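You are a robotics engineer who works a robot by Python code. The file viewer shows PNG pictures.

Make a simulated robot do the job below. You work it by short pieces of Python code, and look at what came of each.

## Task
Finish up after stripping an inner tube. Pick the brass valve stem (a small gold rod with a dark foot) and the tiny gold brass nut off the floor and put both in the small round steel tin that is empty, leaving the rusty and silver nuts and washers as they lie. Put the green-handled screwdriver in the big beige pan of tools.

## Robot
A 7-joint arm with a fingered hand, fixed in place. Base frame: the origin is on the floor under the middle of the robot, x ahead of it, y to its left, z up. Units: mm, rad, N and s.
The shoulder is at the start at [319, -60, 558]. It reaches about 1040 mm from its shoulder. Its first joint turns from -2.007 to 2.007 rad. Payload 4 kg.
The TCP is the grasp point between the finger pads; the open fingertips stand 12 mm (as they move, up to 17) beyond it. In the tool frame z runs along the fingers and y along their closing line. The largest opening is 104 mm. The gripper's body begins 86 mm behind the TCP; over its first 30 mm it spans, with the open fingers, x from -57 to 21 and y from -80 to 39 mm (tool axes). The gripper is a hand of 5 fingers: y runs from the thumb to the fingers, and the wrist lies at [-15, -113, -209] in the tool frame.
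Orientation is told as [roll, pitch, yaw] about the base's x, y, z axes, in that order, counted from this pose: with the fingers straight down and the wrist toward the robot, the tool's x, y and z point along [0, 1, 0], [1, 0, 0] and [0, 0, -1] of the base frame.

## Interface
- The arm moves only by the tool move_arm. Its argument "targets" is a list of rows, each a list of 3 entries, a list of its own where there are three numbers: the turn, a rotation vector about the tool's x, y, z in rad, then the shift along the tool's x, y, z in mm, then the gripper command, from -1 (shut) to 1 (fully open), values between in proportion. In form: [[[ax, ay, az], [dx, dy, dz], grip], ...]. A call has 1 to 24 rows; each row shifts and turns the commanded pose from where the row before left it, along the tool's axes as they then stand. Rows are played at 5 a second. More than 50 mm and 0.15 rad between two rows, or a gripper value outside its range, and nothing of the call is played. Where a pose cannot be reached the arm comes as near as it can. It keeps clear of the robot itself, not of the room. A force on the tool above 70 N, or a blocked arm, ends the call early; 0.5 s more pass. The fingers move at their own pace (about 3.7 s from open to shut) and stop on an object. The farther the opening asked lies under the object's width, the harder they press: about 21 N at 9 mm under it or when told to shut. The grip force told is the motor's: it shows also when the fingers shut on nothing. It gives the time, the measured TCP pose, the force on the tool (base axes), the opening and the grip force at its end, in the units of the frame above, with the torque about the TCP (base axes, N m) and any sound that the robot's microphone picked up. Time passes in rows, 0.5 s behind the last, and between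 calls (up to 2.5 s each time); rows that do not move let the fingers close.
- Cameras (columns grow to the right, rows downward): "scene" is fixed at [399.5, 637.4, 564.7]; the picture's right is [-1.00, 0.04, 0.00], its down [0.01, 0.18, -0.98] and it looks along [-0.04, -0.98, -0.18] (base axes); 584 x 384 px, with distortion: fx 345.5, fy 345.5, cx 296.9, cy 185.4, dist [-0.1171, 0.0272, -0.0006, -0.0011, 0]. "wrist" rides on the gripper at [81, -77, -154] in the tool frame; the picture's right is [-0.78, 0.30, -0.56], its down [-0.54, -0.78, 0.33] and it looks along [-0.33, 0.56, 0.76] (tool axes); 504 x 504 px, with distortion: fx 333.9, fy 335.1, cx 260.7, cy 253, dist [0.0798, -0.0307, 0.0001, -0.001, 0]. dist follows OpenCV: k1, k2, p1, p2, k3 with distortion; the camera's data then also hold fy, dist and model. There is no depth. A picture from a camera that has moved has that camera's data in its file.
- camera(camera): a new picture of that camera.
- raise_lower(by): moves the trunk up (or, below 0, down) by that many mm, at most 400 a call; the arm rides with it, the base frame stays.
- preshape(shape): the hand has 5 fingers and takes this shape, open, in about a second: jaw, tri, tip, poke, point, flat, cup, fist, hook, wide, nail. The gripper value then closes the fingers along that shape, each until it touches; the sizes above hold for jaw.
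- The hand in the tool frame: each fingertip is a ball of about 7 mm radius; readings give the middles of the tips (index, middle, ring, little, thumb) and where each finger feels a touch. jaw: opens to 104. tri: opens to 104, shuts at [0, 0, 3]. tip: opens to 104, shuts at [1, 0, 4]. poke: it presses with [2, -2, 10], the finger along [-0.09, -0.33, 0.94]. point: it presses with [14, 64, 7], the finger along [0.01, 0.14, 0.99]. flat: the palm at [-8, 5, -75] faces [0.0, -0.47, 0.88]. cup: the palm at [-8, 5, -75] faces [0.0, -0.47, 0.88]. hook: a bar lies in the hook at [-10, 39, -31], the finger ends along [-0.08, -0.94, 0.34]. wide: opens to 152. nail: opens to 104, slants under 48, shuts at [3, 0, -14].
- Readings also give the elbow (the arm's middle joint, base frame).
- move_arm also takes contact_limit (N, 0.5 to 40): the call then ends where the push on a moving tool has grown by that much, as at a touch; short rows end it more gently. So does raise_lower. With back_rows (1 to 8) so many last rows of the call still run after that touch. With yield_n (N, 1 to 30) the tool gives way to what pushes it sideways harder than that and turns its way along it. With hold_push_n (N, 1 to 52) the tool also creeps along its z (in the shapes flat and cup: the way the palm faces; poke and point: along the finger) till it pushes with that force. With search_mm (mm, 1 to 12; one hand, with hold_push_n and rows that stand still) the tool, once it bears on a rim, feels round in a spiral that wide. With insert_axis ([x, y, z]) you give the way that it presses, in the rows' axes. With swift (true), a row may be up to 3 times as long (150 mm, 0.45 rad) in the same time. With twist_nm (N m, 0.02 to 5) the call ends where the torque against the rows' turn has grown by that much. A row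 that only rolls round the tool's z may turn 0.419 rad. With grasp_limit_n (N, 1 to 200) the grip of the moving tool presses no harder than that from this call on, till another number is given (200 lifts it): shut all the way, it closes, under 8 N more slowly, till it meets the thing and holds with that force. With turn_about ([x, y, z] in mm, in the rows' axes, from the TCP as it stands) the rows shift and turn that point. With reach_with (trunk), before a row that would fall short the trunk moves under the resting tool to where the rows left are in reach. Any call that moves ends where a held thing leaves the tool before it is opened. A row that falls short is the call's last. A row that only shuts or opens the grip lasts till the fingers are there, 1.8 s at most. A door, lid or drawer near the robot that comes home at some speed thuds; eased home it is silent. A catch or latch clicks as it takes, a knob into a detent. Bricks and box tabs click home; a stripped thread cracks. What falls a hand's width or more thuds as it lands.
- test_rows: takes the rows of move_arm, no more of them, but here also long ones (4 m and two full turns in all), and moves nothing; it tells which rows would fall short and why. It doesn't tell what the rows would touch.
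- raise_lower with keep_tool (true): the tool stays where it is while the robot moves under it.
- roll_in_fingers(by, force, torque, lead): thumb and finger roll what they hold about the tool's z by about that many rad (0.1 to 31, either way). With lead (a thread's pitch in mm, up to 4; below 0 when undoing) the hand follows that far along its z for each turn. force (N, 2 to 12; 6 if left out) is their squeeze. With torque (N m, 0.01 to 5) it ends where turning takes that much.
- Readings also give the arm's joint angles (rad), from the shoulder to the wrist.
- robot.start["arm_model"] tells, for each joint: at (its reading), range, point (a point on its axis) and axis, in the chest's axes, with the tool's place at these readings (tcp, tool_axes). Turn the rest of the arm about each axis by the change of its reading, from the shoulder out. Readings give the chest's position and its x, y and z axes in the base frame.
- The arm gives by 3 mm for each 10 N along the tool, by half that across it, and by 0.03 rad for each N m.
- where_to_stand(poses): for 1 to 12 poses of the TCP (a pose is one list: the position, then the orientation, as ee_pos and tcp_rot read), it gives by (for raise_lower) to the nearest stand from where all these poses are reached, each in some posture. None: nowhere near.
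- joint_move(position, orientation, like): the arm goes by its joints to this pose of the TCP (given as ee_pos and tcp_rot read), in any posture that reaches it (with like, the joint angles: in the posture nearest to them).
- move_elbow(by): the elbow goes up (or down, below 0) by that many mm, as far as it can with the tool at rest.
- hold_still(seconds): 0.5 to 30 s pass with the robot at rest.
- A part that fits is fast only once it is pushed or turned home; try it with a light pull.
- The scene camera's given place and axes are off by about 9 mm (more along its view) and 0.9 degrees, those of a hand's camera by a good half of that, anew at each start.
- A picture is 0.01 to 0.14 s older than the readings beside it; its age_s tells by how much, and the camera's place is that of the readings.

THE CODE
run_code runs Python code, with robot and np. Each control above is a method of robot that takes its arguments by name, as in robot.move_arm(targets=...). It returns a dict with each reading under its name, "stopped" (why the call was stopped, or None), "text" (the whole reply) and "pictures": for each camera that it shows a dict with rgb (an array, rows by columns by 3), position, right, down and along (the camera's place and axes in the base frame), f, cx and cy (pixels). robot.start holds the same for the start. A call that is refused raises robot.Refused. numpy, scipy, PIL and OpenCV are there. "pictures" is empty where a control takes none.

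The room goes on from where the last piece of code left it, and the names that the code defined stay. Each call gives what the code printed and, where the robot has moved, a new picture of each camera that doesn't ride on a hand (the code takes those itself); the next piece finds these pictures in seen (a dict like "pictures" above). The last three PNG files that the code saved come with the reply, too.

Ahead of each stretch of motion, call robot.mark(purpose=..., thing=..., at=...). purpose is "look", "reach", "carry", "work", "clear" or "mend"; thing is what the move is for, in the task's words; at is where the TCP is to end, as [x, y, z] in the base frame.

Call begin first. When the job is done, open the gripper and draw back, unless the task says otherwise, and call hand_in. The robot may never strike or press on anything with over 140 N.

Request:
begin()

```text
The code runs in /workdir/runs/start0.
time_s: 0.0
ee_pos: [665.3, -315.8, 347.2]
tcp_rot: [0.0, 0.003, 0.0]
contact_force: [0.2, 0.2, -0.1]
moment: [0.0, 0.0, 0.0]
opening: 103.8
grasp_force: 0.1
shape: jaw
fingertips: [[7.0, 57.5, 3.0], [-11.2, 59.1, 4.2], [-27.6, 59.1, -0.3], [-43.0, 57.6, -19.3], [0.1, -58.9, 2.0]]
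joint angles: [1.22, 0.52, 0.408, 2.429, -1.004, -0.351, 0.136]
elbow: [417.8, -279.8, 906.9]
trunk travel left (down, up): [-93.0, 817.0]
chest position: [320.1, -0.6, 557.0]
chest axes: [[1.0, 0.0002, -0.0012], [-0.0002, 1.0, 0.0008], [0.0012, -0.0008, 1.0]]
at 0 s; pictures: scene
```

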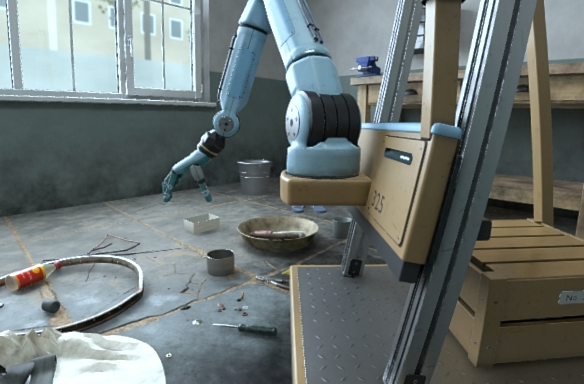

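```python
from PIL import Image
import cv2
print({k:v for k,v in robot.start.items() if k not in('pictures','text')})
s=robot.camera(camera='scene'); w=robot.camera(camera='wrist')
print(s['text']); print(w['text'])
S=s['pictures']['scene'];W=w['pictures']['wrist']
for p in (S,W): print({k:v for k,v in p.items() if k!='rgb'})
Image.fromarray(S['rgb']).resize((1752,1152),Image.LANCZOS).save('s.png')
Image.fromarray(S['rgb'][200:384,130:370]).resize((1440,1104),Image.BICUBIC).save('s2.png')
Image.fromarray(W['rgb']).resize((1008,1008),Image.LANCZOS).save('w.png')
```

```text
{'stopped': None, 'time_s': 0.0, 'ee_pos': [665.3, -315.8, 347.2], 'tcp_rot': [0.0, 0.003, 0.0], 'contact_force': [0.2, 0.2, -0.1], 'moment': [0.0, 0.0, 0.0], 'opening': 103.8, 'grasp_force': 0.1, 'shape': 'jaw', 'fingertips': [[7.0, 57.5, 3.0], [-11.2, 59.1, 4.2], [-27.6, 59.1, -0.3], [-43.0, 57.6, -19.3], [0.1, -58.9, 2.0]], 'joint angles': [1.22, 0.52, 0.408, 2.429, -1.004, -0.351, 0.136], 'elbow': [417.8, -279.8, 906.9], 'trunk travel left (down, up)': [-93.0, 817.0], 'chest position': [320.1, -0.6, 557.0], 'chest axes': [[1.0, 0.0002, -0.0012], [-0.0002, 1.0, 0.0008], [0.0012, -0.0008, 1.0]], 'arm_model': {'at': [1.21911, 0.52011, 0.40911, 2.4288, -1.00269, -0.35011, 0.13561], 'range': [[-1.95477, 1.95477], [-0.31416, 2.70526], [-2.56563, 2.56563], [0.03491, 2.56563], [-2.86234, 2.86234], [-2.00713, 2.00713], [-3.00197, 3.00197]], 'point': [[-0.5, -59.6, -99.2], [-0.7, -59.5, 0.8], [21.0, -118.8, 111.2], [97.4, -281.5, 350.7], [157.0, -317.9, 244.9], [232.5, -329.9, 0.9], [274.7, -330.0, -55.0]], 'axis': [[0.0012, -0.0008, -1.0], [0.9388, 0.3444, 0.0008], [0.1701, -0.4659, 0.8683], [0.7423, 0.6402, 0.198], [0.2951, -0.047, -0.9543], [-0.1078, 0.9908, -0.0821], [0.6028, -0.0006, -0.7979]], 'slides':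 [False, False, False, False, False, False, False], 'tcp': [346.2, -315.1, -208.2], 'tool_axes': [[0.0001, 1.0, -0.0006], [1.0, -0.0001, 0.0013], [0.0013, -0.0006, -1.0]]}}
taken
taken
{'position': array([399.5, 637.4, 564.7]), 'right': array([-0.9992,  0.0391,  0.    ]), 'down': array([ 0.007 ,  0.1778, -0.984 ]), 'along': array([-0.0385, -0.9833, -0.1779]), 'f': 345.5, 'cx': 296.9, 'cy': 185.4, 'fy': 345.5, 'dist': array([-0.1171,  0.0272, -0.0006, -0.0011,  0.    ]), 'model': 'radial', 'age_s': 0.069}
{'position': array([ 588.5, -234.6,  500.9]), 'right': array([ 0.2966, -0.7763,  0.5561]), 'down': array([-0.777 , -0.5348, -0.3321]), 'along': array([ 0.5552, -0.3336, -0.7619]), 'f': 333.9, 'cx': 260.7, 'cy': 253.0, 'fy': 335.1, 'dist': array([ 0.0798, -0.0307,  0.0001, -0.001 ,  0.    ]), 'model': 'radial', 'age_s': 0.074}
at 0 s; pictures: s.png, s2.png, w.png
```

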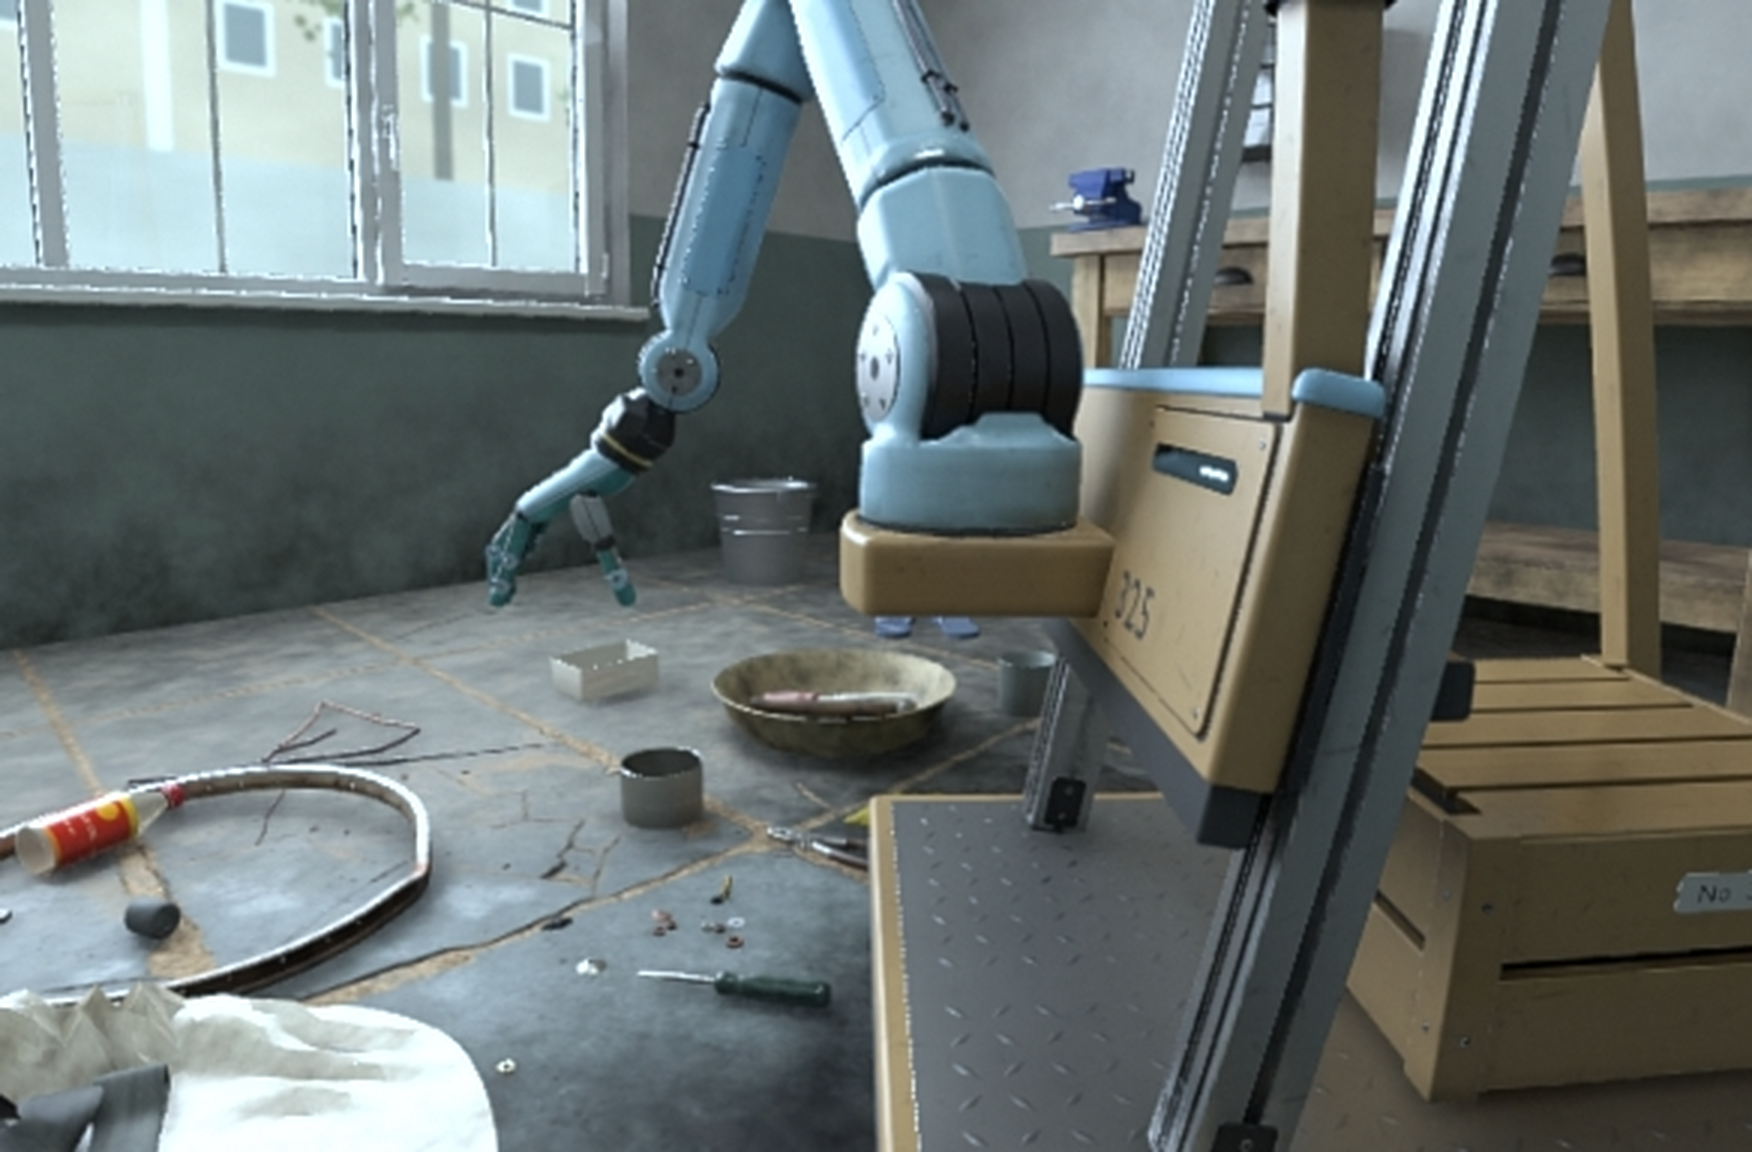

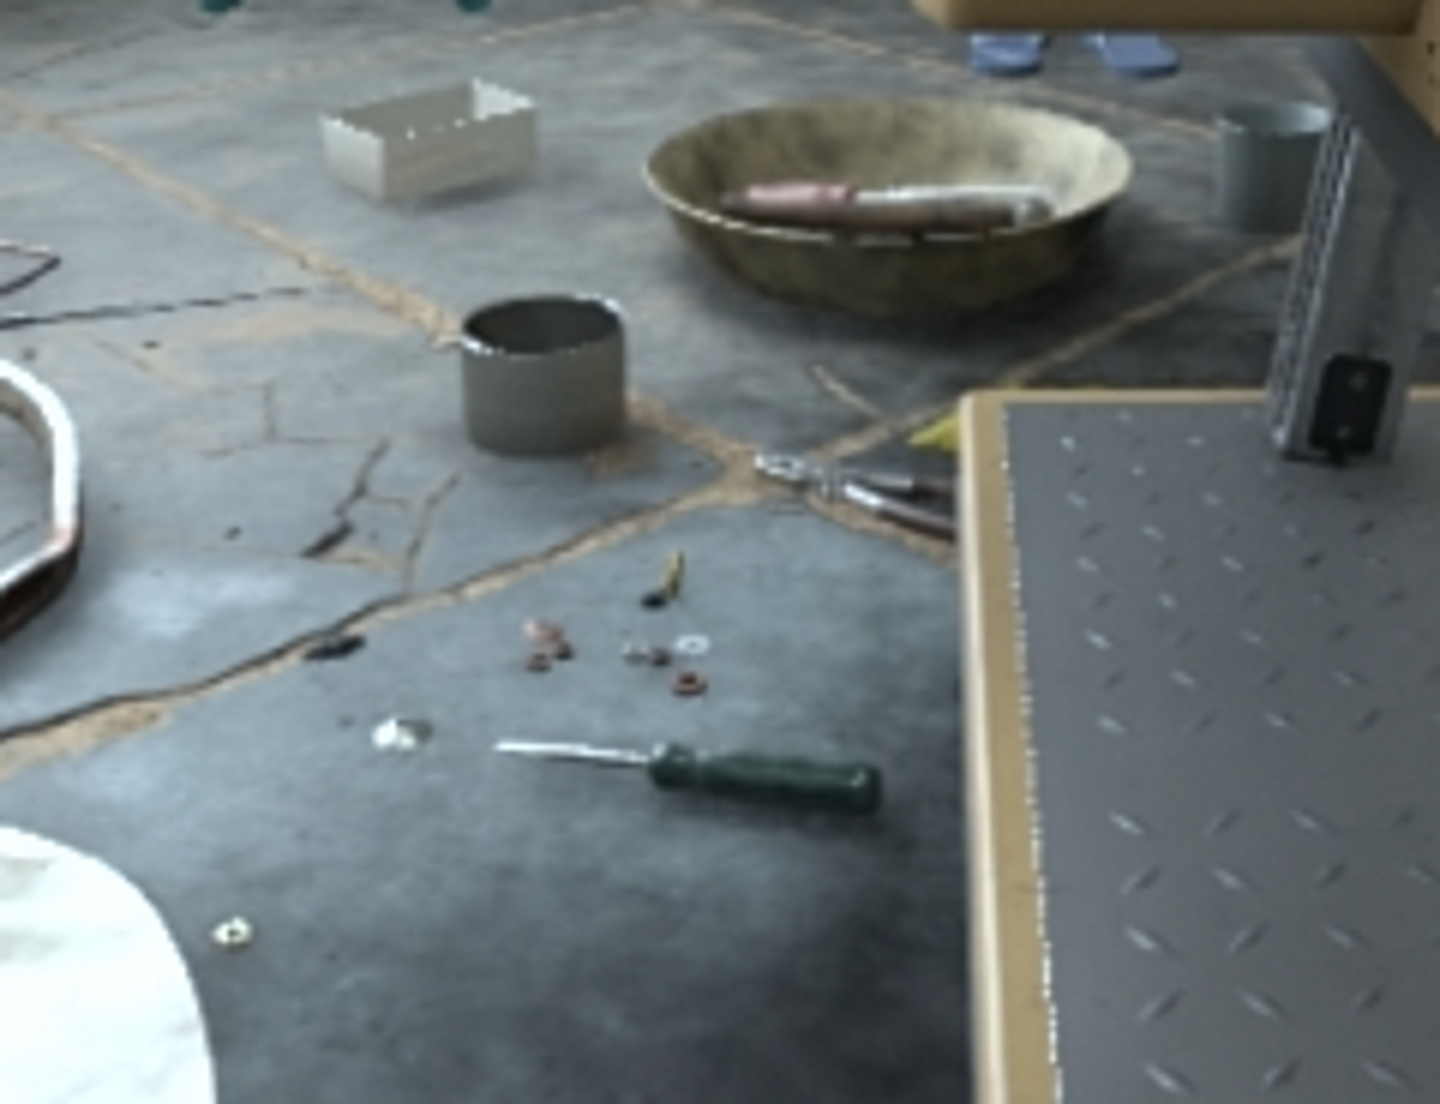

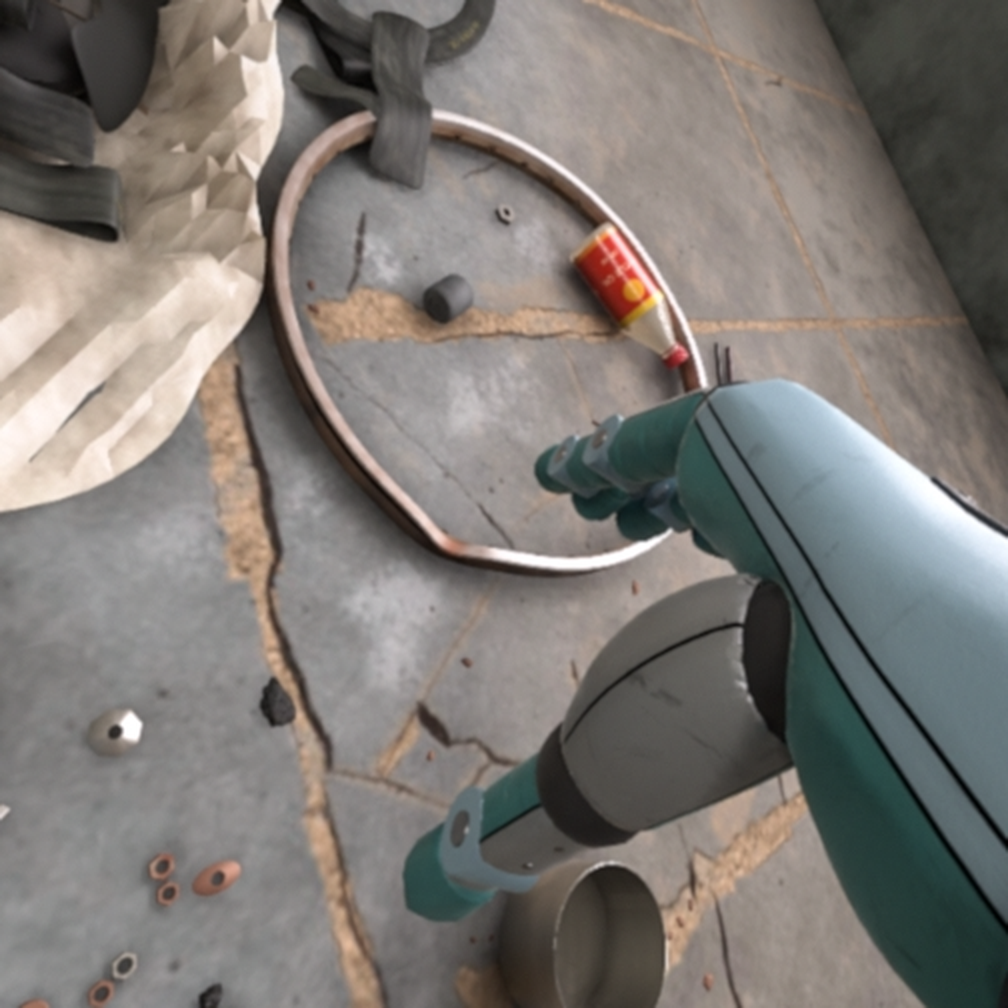

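```python
from scipy.spatial.transform import Rotation as Rot
def K(p): return np.array([[p['f'],0,p['cx']],[0,p['fy'],p['cy']],[0,0,1.]])
def Rc(p): return np.stack([p['right'],p['down'],p['along']],1)
def ray(p,u,v):
    n=cv2.undistortPointsIter(np.array([[[u,v]]],float),K(p),np.array(p['dist']),None,None,(3,100,1e-9))[0,0]
    d=Rc(p)@np.array([n[0],n[1],1.]); return np.array(p['position']),d/np.linalg.norm(d)
def onz(p,u,v,z=0):
    o,d=ray(p,u,v); return o+d*(z-o[2])/d[2]
def proj(p,X):
    X=np.atleast_2d(np.array(X,float)); c=(X-p['position'])@Rc(p)
    return cv2.projectPoints(c,np.zeros(3),np.zeros(3),K(p),np.array(p['dist']))[0][:,0]
np.set_printoptions(precision=1,suppress=True)
def s2(x,y,z=0): return onz(S,130+(x+.5)/6-.5,200+(y+.5)/6-.5,z)
def w2(x,y,z=0): return onz(W,(x+.5)/2-.5,(y+.5)/2-.5,z)
for n,a in dict(nut=(232,933,3),dome=(402,733,4),sd_tip=(497,745,4),sd_neck=(652,765,12),sd_end=(880,790,12),vfoot=(655,600,4),vtip=(678,553,4),tinbotfront=(543,455,0),tinL=(463,425,0),tinR=(625,425,0),panbot=(890,312,0),tin2=(1275,232,0),n1=(540,662,3),n2=(560,650,3),wash=(543,630,3),stone=(335,648,4),silv=(635,653,3),n3=(659,657,3),base=(965,400,0)).items(): print(n,s2(*a))
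for n,a in dict(dome=(116,732,4),n1=(162,866,3),n2=(168,893,3),wash=(217,877,3),silv=(124,965,3),n3=(101,994,3),vfoot=(210,997,4),stone=(277,703,4),sdtip=(8,810,4)).items(): print('w',n,w2(*a))
def ortho(p,x0,x1,y0,y1,res=1.,z=0):
    xs=np.arange(x1,x0,-res); ys=np.arange(y1,y0,-res)
    YY,XX=np.meshgrid(ys,xs); P=np.stack([XX.ravel(),YY.ravel(),np.full(XX.size,z)],1)
    uv=proj(p,P).reshape(XX.shape+(2,)).astype(np.float32)
    c=((P-p['position'])@Rc(p)); bad=((c[:,2]<=0)|(np.hypot(c[:,0],c[:,1])/np.abs(c[:,2])>1.4)).reshape(XX.shape)
    im=cv2.remap(np.ascontiguousarray(p['rgb']),uv[...,0],uv[...,1],cv2.INTER_CUBIC); im[bad]=0
    return im
def grid(im,x0,x1,y0,y1,res,step=50):
    im=im.copy()
    for x in np.arange(np.ceil(x0/step)*step,x1,step):
        r=int(round((x1-x)/res)); cv2.line(im,(0,r),(12,r),(255,255,0),1); cv2.putText(im,str(int(x)),(14,r+4),0,.4,(255,255,0),1)
        for y in np.arange(np.ceil(y0/step)*step,y1,step):
            c=int(round((y1-y)/res)); cv2.drawMarker(im,(c,r),(255,255,0),0,5,1)
    for y in np.arange(np.ceil(y0/step)*step,y1,step):
        c=int(round((y1-y)/res)); cv2.putText(im,str(int(y)),(c-12,12),0,.4,(255,255,0),1)
    return im
a=(200,1100,-1100,200,1.)
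Image.fromarray(grid(ortho(S,*a),*a,100)).save('o.png')
```

```text
nut [ 690.2 -108.1    3. ]
dome [ 654.3 -258.5    4. ]
sd_tip [ 606.4 -248.3    4. ]
sd_neck [ 528.4 -218.5   12. ]
sd_end [ 422.8 -196.3   12. ]
vfoot [ 547.9 -388.3    4. ]
vtip [ 541.5 -442.     4. ]
tinbotfront [ 642.5 -581.5    0. ]
tinL [ 703.  -627.6    0. ]
tinR [ 596.9 -626.6    0. ]
panbot [ 427.1 -825.     0. ]
tin2 [ 109.9 -993.4    0. ]
n1 [ 599.4 -326.2    3. ]
n2 [ 591.1 -338.1    3. ]
wash [ 603.5 -358.6    3. ]
stone [ 708.3 -338.1    4. ]
silv [ 551.8 -334.7    3. ]
n3 [ 538.9 -330.5    3. ]
base [ 374.6 -661.     0. ]
w dome [ 641.2 -255.7    4. ]
w n1 [ 587.8 -318.8    3. ]
w n2 [ 577.  -329.5    3. ]
w wash [ 591.9 -350.9    3. ]
w silv [ 541.3 -327.4    3. ]
w n3 [ 527.3 -324.     3. ]
w vfoot [ 539.2 -379.1    4. ]
w stone [ 693.7 -332.2    4. ]
w sdtip [ 588.3 -232.2    4. ]
at 0 s; pictures: o.png
```

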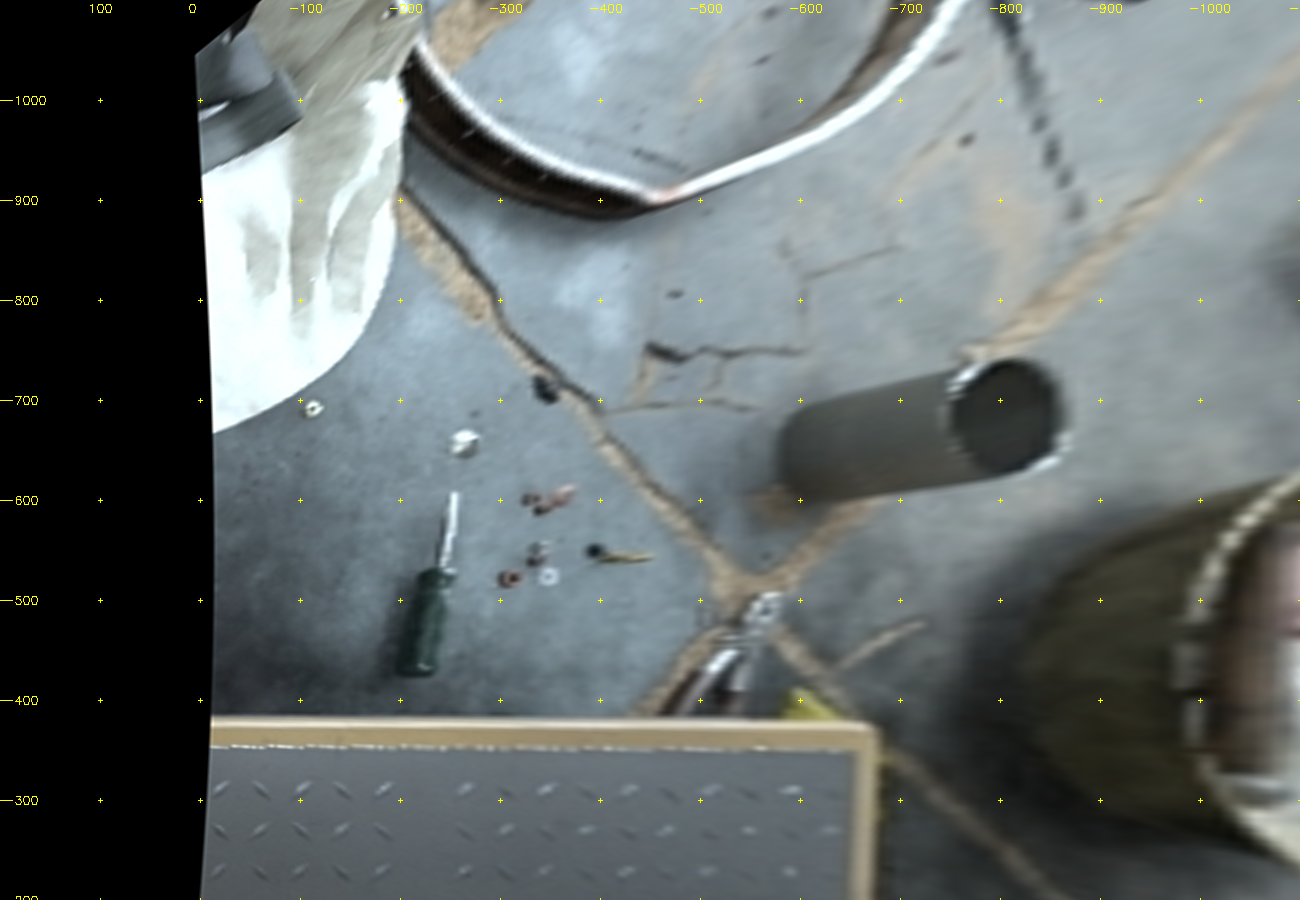

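```python
for h in (50,60,70,80,90):
    print(h,'pan',s2(643,170,h),s2(1133,165,h),s2(890,238,h),s2(890,97,h))
    print('   tin',s2(462,328,h),s2(625,320,h),s2(543,353,h),s2(543,295,h), 'w',w2(604,862,h),w2(556,950,h),w2(666,950,h))
R0=np.array([[0,1,0],[1,0,0],[0,0,-1.]]).T
def RR(rpy): return Rot.from_euler('xyz',rpy).as_matrix()@R0
def rpy(R): return Rot.from_matrix(R@R0.T).as_euler('xyz')
for poses in ([[535,-408,0,0,0,0]],[[680,-108,0,0,0,0]],[[640,-620,60,0,0,-.4]],[[470,-205,10,0,0,-1.7]],[[420,-900,60,0,0,-1.57]],[[535,-408,-10,0,0,0],[680,-108,-10,0,0,0],[640,-620,60,0,0,-.4],[470,-205,10,0,0,-1.7],[420,-900,50,0,0,-1.57]]):
    print(robot.where_to_stand(poses=poses)['text'])
Image.fromarray(S['rgb'][280:370,150:290]).resize((1400,900),Image.BICUBIC).save('s2.png')
Image.fromarray(S['rgb'][205:265,225:365]).resize((1400,600),Image.BICUBIC).save('s3.png')
```

```text
50 pan [  635.1 -1025.6    50. ] [  226.1 -1025.6    50. ] [ 426.9 -848.2   50. ] [  432.7 -1250.1    50. ]
   tin [ 710.2 -671.9   50. ] [ 602.9 -685.2   50. ] [ 648.1 -627.7   50. ] [ 666.8 -733.6   50. ] w [ 685.7 -601.3   50. ] [ 621.8 -575.6   50. ] [ 650.6 -675.9   50. ]
60 pan [ 630.5 -993.3   60. ] [ 229.4 -993.3   60. ] [ 426.3 -819.3   60. ] [  432.1 -1213.5    60. ]
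   tin [ 704.1 -646.5   60. ] [ 599.  -659.5   60. ] [ 643.2 -603.1   60. ] [ 661.6 -706.9   60. ] w [ 683.6 -593.2   60. ] [ 621. -568.   60.] [ 649.2 -666.1   60. ]
70 pan [ 626. -961.   70.] [ 232.8 -961.    70. ] [ 425.8 -790.5   70. ] [  431.4 -1176.8    70. ]
   tin [ 698.1 -621.1   70. ] [ 595.  -633.8   70. ] [ 638.4 -578.5   70. ] [ 656.4 -680.3   70. ] w [ 681.4 -585.    70. ] [ 620.3 -560.4   70. ] [ 647.8 -656.3   70. ]
80 pan [ 621.4 -928.7   80. ] [ 236.2 -928.7   80. ] [ 425.3 -761.6   80. ] [  430.8 -1140.1    80. ]
   tin [ 692.  -595.6   80. ] [ 591.1 -608.1   80. ] [ 633.6 -553.9   80. ] [ 651.2 -653.7   80. ] w [ 679.3 -576.9   80. ] [ 619.5 -552.9   80. ] [ 646.5 -646.5   80. ]
90 pan [ 616.8 -896.4   90. ] [ 239.5 -896.4   90. ] [ 424.7 -732.7   90. ] [  430.1 -1103.4    90. ]
   tin [ 686.  -570.2   90. ] [ 587.1 -582.4   90. ] [ 628.7 -529.4   90. ] [ 646. -627.   90.] w [ 677.1 -568.8   90. ] [ 618.8 -545.3   90. ] [ 645.1 -636.8   90. ]
by: 0.0
by: 0.0
by: 0.0
by: 0.0
by: None
by: None
at 0 s; pictures: scene, s2.png, s3.png
```

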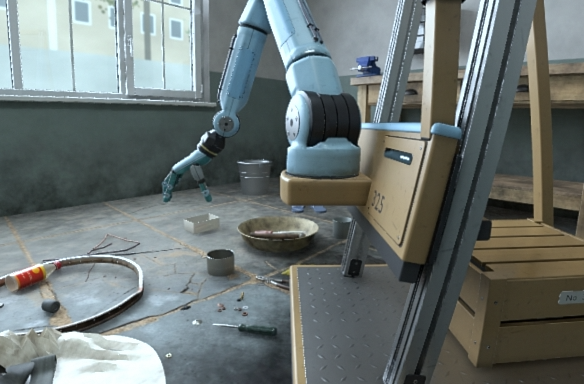

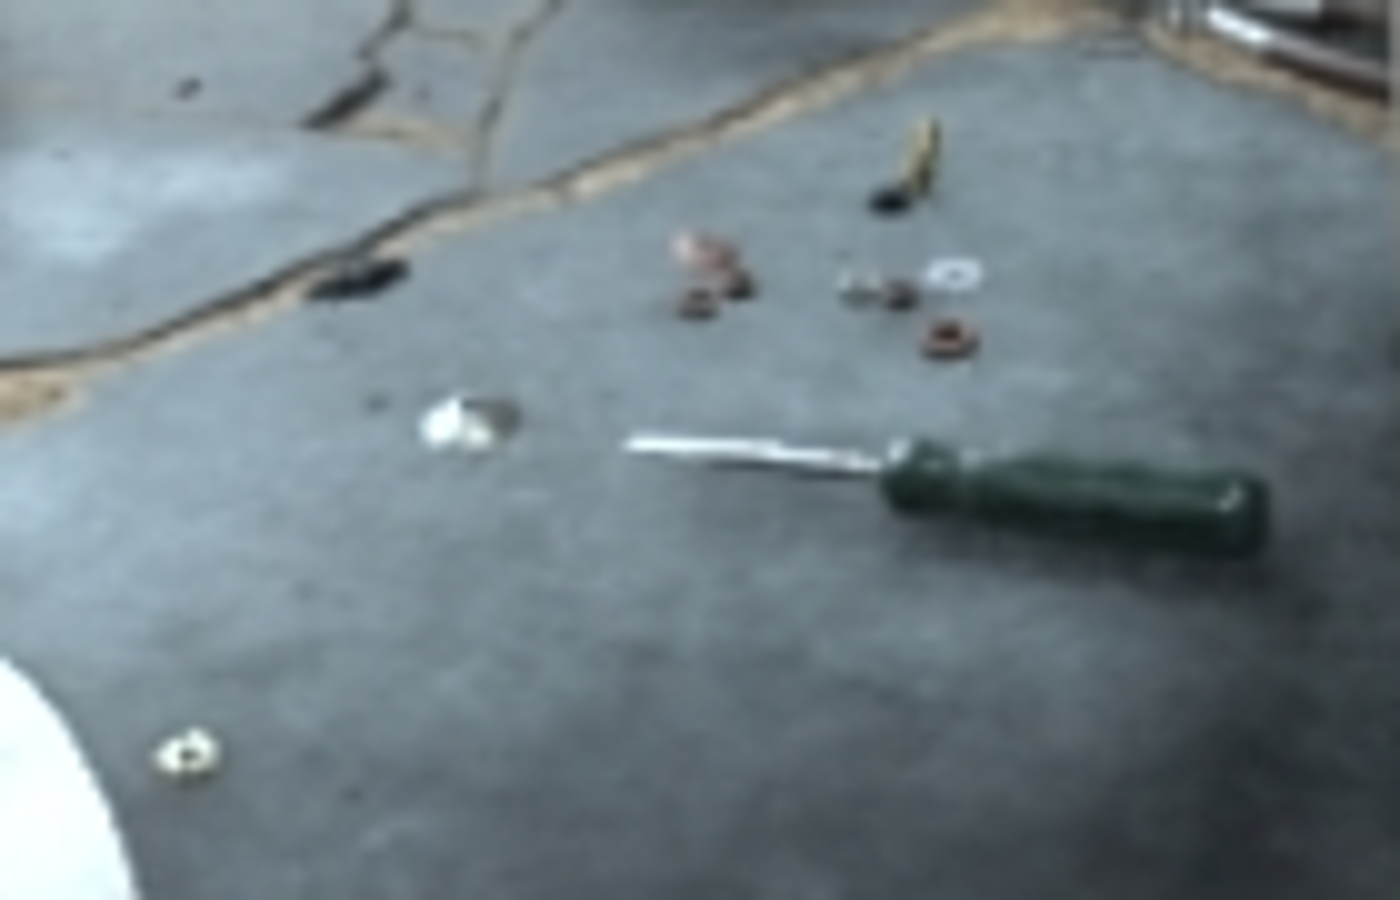

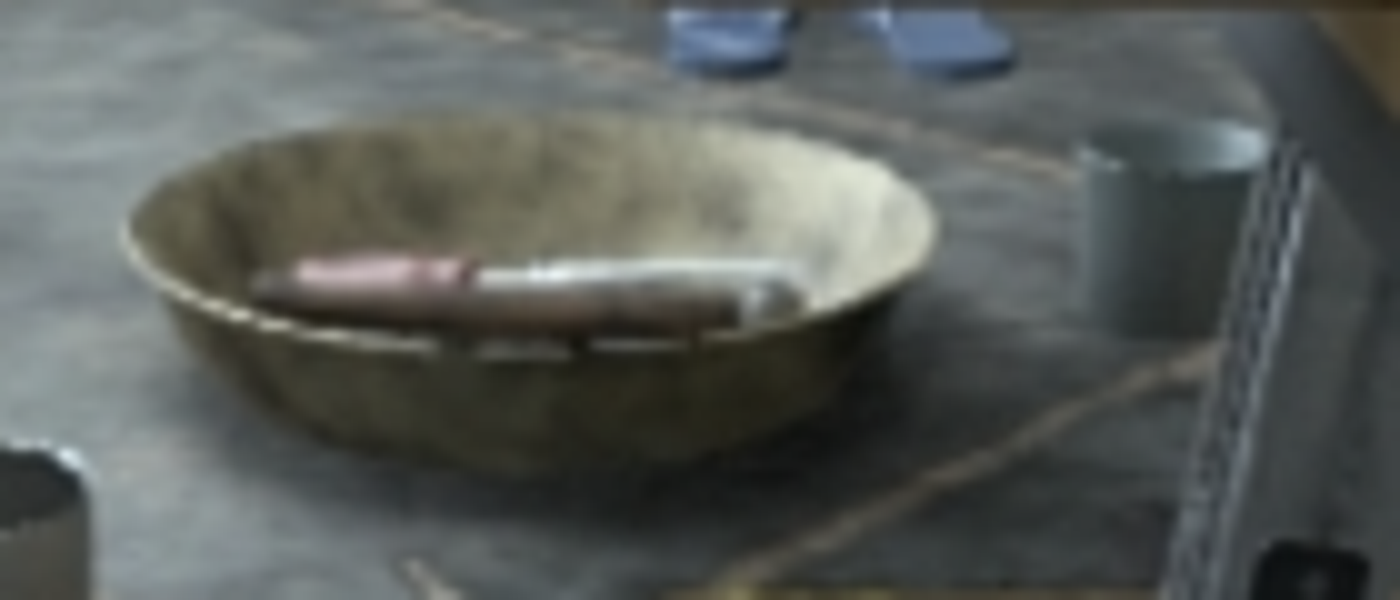

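```python
for y in (-820,-860,-900,-940):
  for z in (50,):
    out=[]
    for yaw in (-1.57,-1.2,-.8):
      for pit in (0,-.25,-.5):
        r=robot.where_to_stand(poses=[[420,y,z,0,pit,yaw]]); out.append((yaw,pit,r['by']))
    print(y,z,out)
```

```text
-820 50 [(-1.57, 0, 0.0), (-1.57, -0.25, 0.0), (-1.57, -0.5, 0.0), (-1.2, 0, 0.0), (-1.2, -0.25, 0.0), (-1.2, -0.5, 0.0), (-0.8, 0, 0.0), (-0.8, -0.25, 0.0), (-0.8, -0.5, 0.0)]
-860 50 [(-1.57, 0, 0.0), (-1.57, -0.25, 0.0), (-1.57, -0.5, 0.0), (-1.2, 0, 0.0), (-1.2, -0.25, 0.0), (-1.2, -0.5, 0.0), (-0.8, 0, None), (-0.8, -0.25, None), (-0.8, -0.5, None)]
-900 50 [(-1.57, 0, None), (-1.57, -0.25, 0.0), (-1.57, -0.5, 0.0), (-1.2, 0, None), (-1.2, -0.25, None), (-1.2, -0.5, 0.0), (-0.8, 0, None), (-0.8, -0.25, None), (-0.8, -0.5, None)]
-940 50 [(-1.57, 0, None), (-1.57, -0.25, None), (-1.57, -0.5, None), (-1.2, 0, None), (-1.2, -0.25, None), (-1.2, -0.5, None), (-0.8, 0, None), (-0.8, -0.25, None), (-0.8, -0.5, None)]
at 0 s; pictures: scene
```

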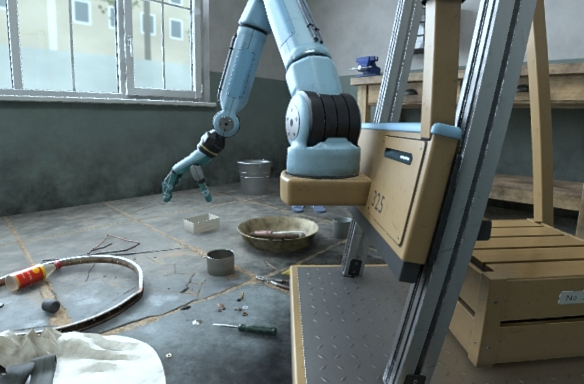

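```python
last=robot.start
def show(r):
    global last
    last=r
    print({k:r.get(k) for k in ('stopped','time_s','ee_pos','tcp_rot','contact_force','opening','grasp_force','fingertips','joint angles')})
    ex=[l for l in r['text'].split('\n') if not l.startswith(('time_s','ee_pos','tcp_rot','contact_force','opening','grasp_force','fingertips:','joint angles','chest','trunk','shape'))]
    print(' | '.join(ex)); return r
def pose(): return np.array(last['ee_pos'],float),RR(last['tcp_rot'])
def g(op): return float(np.clip(op/52.-1,-1,1))
def rows_from(Ps,Rs,Gs):
    p,R=pose(); rows=[]
    for P,Rn,G in zip(Ps,Rs,Gs):
        rows.append([Rot.from_matrix(R.T@Rn).as_rotvec().tolist(),(R.T@(P-p)).tolist(),float(G)]); p,R=P,Rn
    return rows
from scipy.special import comb
def path(ctrl,rot,grip,step=35,astep=.11,n=None,g0=None,rspan=(0,1)):
    p,R=pose(); C=np.array([p]+[np.array(c,float) for c in ctrl]); k=len(C)-1
    t=np.linspace(0,1,400); B=sum(comb(k,i)*(t**i*(1-t)**(k-i))[:,None]*C[i] for i in range(k+1))
    L=np.r_[0,np.cumsum(np.linalg.norm(np.diff(B,axis=0),axis=1))]+t*1e-6
    rv=Rot.from_matrix(R.T@RR(rot)).as_rotvec()
    if n is None: n=int(max(2,np.ceil(max(L[-1]/step,np.linalg.norm(rv)/astep/(rspan[1]-rspan[0])))+2))
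    wv=np.minimum(1,np.minimum(np.arange(n)+1,n-np.arange(n))/3.); s=np.cumsum(wv)/wv.sum()
    Ps=[np.array([np.interp(a*L[-1],L,B[:,j]) for j in range(3)]) for a in s]
    Rs=[R@Rot.from_rotvec(rv*np.clip((a-rspan[0])/(rspan[1]-rspan[0]),0,1)).as_matrix() for a in s]
    Gs=[grip if g0 is None else g0+(grip-g0)*a for a in s]
    return rows_from(Ps,Rs,Gs)
pics=[(W,dict(last))]
def wpic(name='w.png'):
    global Wc
    Wc=robot.camera(camera='wrist')['pictures']['wrist']; pics.append((Wc,dict(last)))
    Image.fromarray(Wc['rgb']).resize((1008,1008),Image.LANCZOS).save(name); return Wc
rows=path([[560,-400,270],[533,-408,110]],[0,0,-.1],g(24),n=14)
print(robot.test_rows(targets=rows)['text'])
robot.mark(purpose='reach',thing='brass valve stem',at=[533,-408,0])
show(robot.preshape(shape='nail'))
rows=path([[560,-400,270],[533,-408,110]],[0,0,-.1],g(24),n=14)
show(robot.move_arm(targets=rows)); wpic()
```

```text
every row is in reach
fingertips at the last pose, as now bent (base frame): [[592.0, -407.0, 108.0], [592.0, -424.0, 107.0], [590.0, -441.0, 111.0], [586.0, -456.0, 130.0], [475.0, -401.0, 109.0]]
{'stopped': None, 'time_s': 0.9, 'ee_pos': [665.2, -315.8, 347.3], 'tcp_rot': [0.0, 0.003, 0.0], 'contact_force': [0.5, -0.4, -0.8], 'opening': 103.3, 'grasp_force': 0.1, 'fingertips': [[1.0, 58.0, 2.8], [-9.0, -4.3, -41.9], [-24.2, -8.2, -49.8], [-36.3, -9.7, -55.2], [0.1, -58.9, 2.0]], 'joint angles': [1.22, 0.52, 0.41, 2.428, -1.004, -0.347, 0.138]}
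moment: [0.01, -0.04, -0.02] | elbow: [417.1, -280.9, 907.6]
{'stopped': None, 'time_s': 5.0, 'ee_pos': [533.4, -407.3, 110.0], 'tcp_rot': [0.0, -0.002, -0.099], 'contact_force': [0.0, 0.4, -0.5], 'opening': 24.6, 'grasp_force': 0.1, 'fingertips': [[1.9, 18.7, -13.7], [-8.9, -4.3, -47.3], [-24.6, -6.8, -55.4], [-36.4, -7.9, -61.8], [2.3, -19.6, -14.8]], 'joint angles': [1.353, 1.147, 0.059, 2.201, -0.965, -0.695, -0.332]}
moment: [-0.02, 0.02, 0.0] | elbow: [405.9, -454.2, 697.5] | joints allow a turn about the tool's z of: [6.283, -4.887]
at 5 s; pictures: scene, w.png
```

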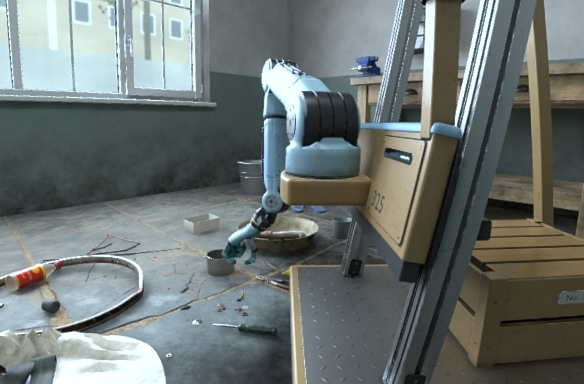

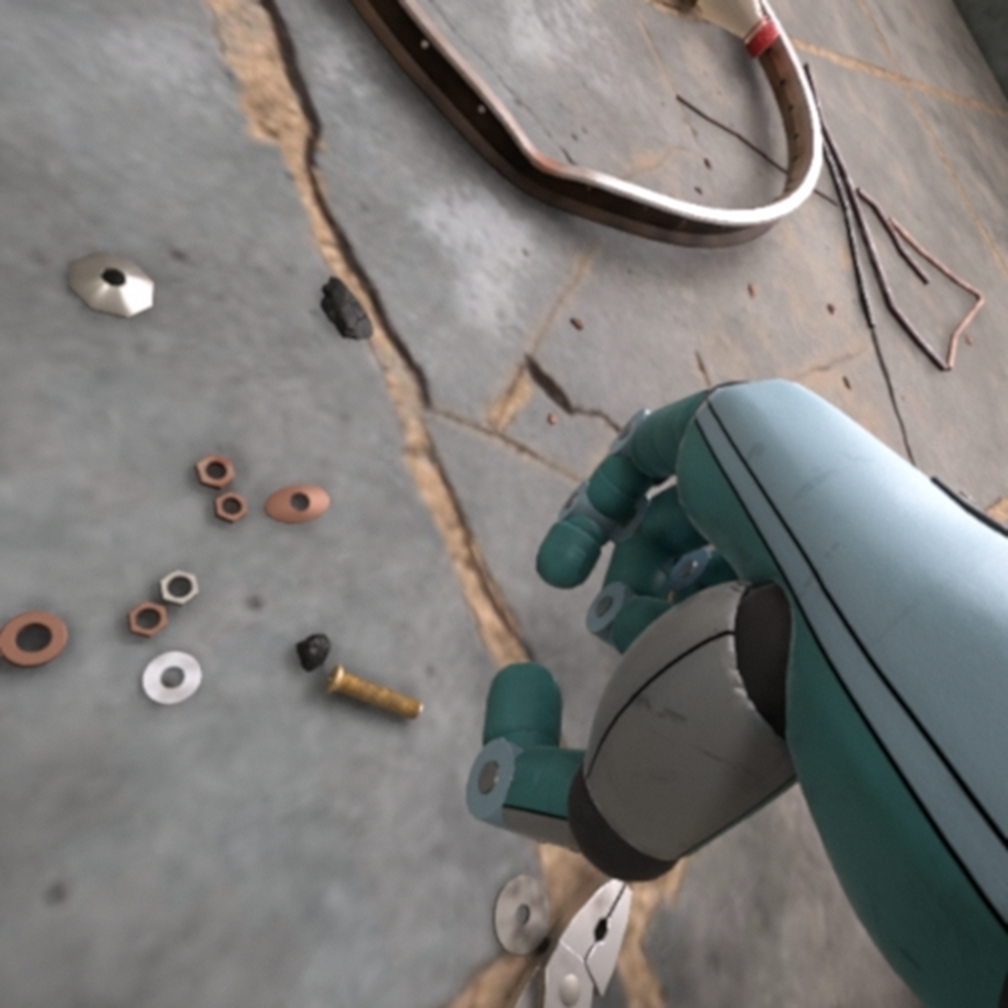

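```python
W1=Wc
def wp(p,x,y,z=0): return onz(p,(x+.5)/2-.5,(y+.5)/2-.5,z)
for n,a in dict(dome=(114,276,6),n1=(215,470,4),n2=(231,506,4),wash=(300,501,3),silv=(179,586,4),n3=(147,618,4),stone=(313,650,4),foot=(335,680,4),tip=(422,711,4)).items(): print('w',n,wp(W1,*a))
def tips(r):
    return np.array(r['ee_pos'])+np.array(r['fingertips'])@RR(r['tcp_rot']).T
def crop(p,u0,v0,w,h,sc,name,pts=None,circ=None):
    im=cv2.resize(np.ascontiguousarray(p['rgb'][v0:v0+h,u0:u0+w]),None,fx=sc,fy=sc,interpolation=cv2.INTER_CUBIC)
    if pts is not None:
        for X in pts:
            u,v=proj(p,X)[0]; c=(int((u-u0+.5)*sc),int((v-v0+.5)*sc)); cv2.drawMarker(im,c,(255,0,0),0,10,1)
            if circ: cv2.circle(im,c,int(circ*p['f']/((X-p['position'])@p['along'])*sc),(255,255,0),1)
    Image.fromarray(im).save(name)
T=tips(last); print(T)
crop(W1,140,240,180,160,6,'c.png',T[[0,4]],7)
crop(W,180,200,150,280,4,'c0.png',tips(robot.start)[[0,1,2,4]],7)
```

```text
w dome [ 639.7 -255.8    6. ]
w n1 [ 586. -319.    4.]
w n2 [ 575.3 -330.1    4. ]
w wash [ 590.4 -352.1    3. ]
w silv [ 540.  -327.9    4. ]
w n3 [ 526.1 -324.2    4. ]
w stone [ 536.4 -380.1    4. ]
w foot [ 529.  -392.3    4. ]
w tip [ 530.  -430.8    4. ]
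[[ 552.2 -407.3  123.7]
 [ 528.1 -415.7  157.3]
 [ 524.1 -431.1  165.4]
 [ 521.8 -442.7  171.8]
 [ 514.1 -403.1  124.8]]
at 5 s; pictures: c.png, c0.png
```

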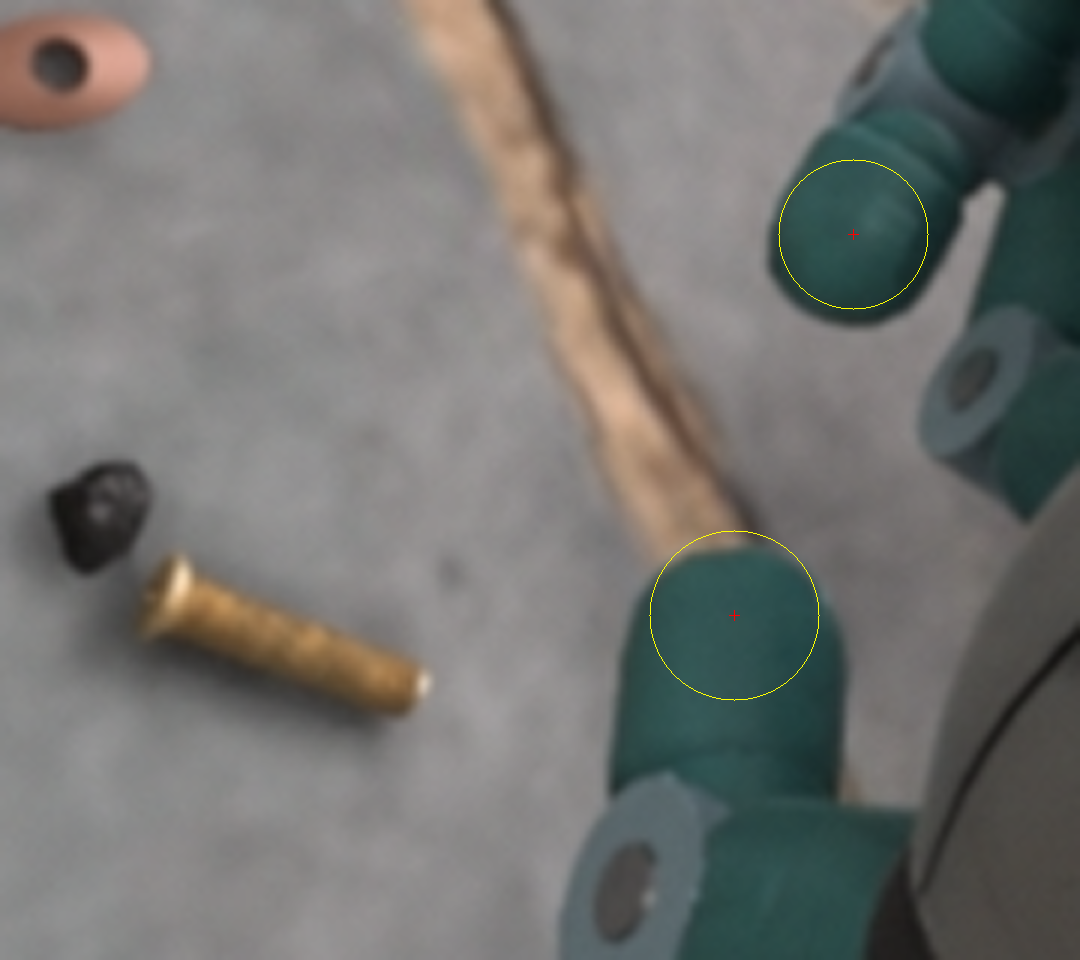

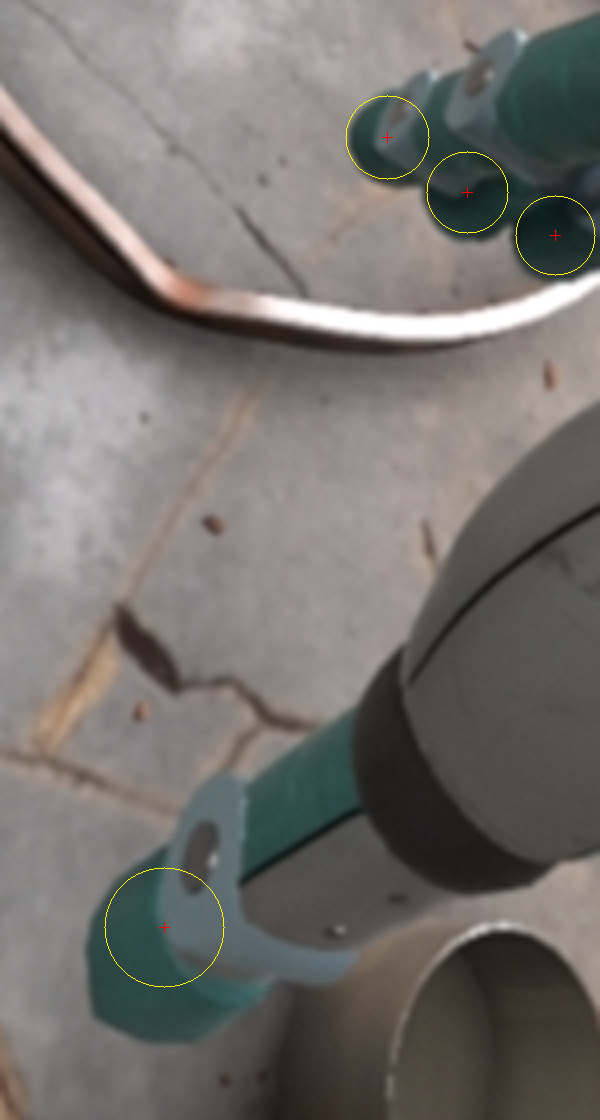

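```python
robot.mark(purpose='reach',thing='brass valve stem',at=[530,-413,-6])
show(robot.move_arm(targets=path([[530.5,-413,20]],[0,0,.025],g(20),n=6))); W2=wpic()
T=tips(last); print(T)
crop(W2,170,240,150,140,7,'c.png',list(T[[0,4]])+[np.array([529,-392.3,4]),np.array([530,-430.8,4])])
```

```text
{'stopped': None, 'time_s': 6.6, 'ee_pos': [531.3, -412.8, 21.7], 'tcp_rot': [0.003, 0.005, 0.027], 'contact_force': [-0.1, -0.5, 0.8], 'opening': 19.8, 'grasp_force': 0.0, 'fingertips': [[3.5, 17.1, -13.2], [-8.9, -4.3, -47.3], [-24.6, -6.8, -55.4], [-35.1, -8.9, -61.5], [1.8, -17.6, -15.3]], 'joint angles': [1.344, 1.36, 0.035, 1.991, -1.089, -0.681, -0.34]}
moment: [0.0, -0.01, 0.01] | elbow: [417.2, -471.5, 608.8] | joints allow a turn about the tool's z of: [4.538, -4.712]
[[ 548.4 -408.9   34.8]
 [ 527.5 -421.9   69. ]
 [ 525.4 -437.7   77.1]
 [ 523.7 -448.3   83.1]
 [ 513.7 -411.5   37.1]]
at 7 s; pictures: scene, w.png, c.png
```

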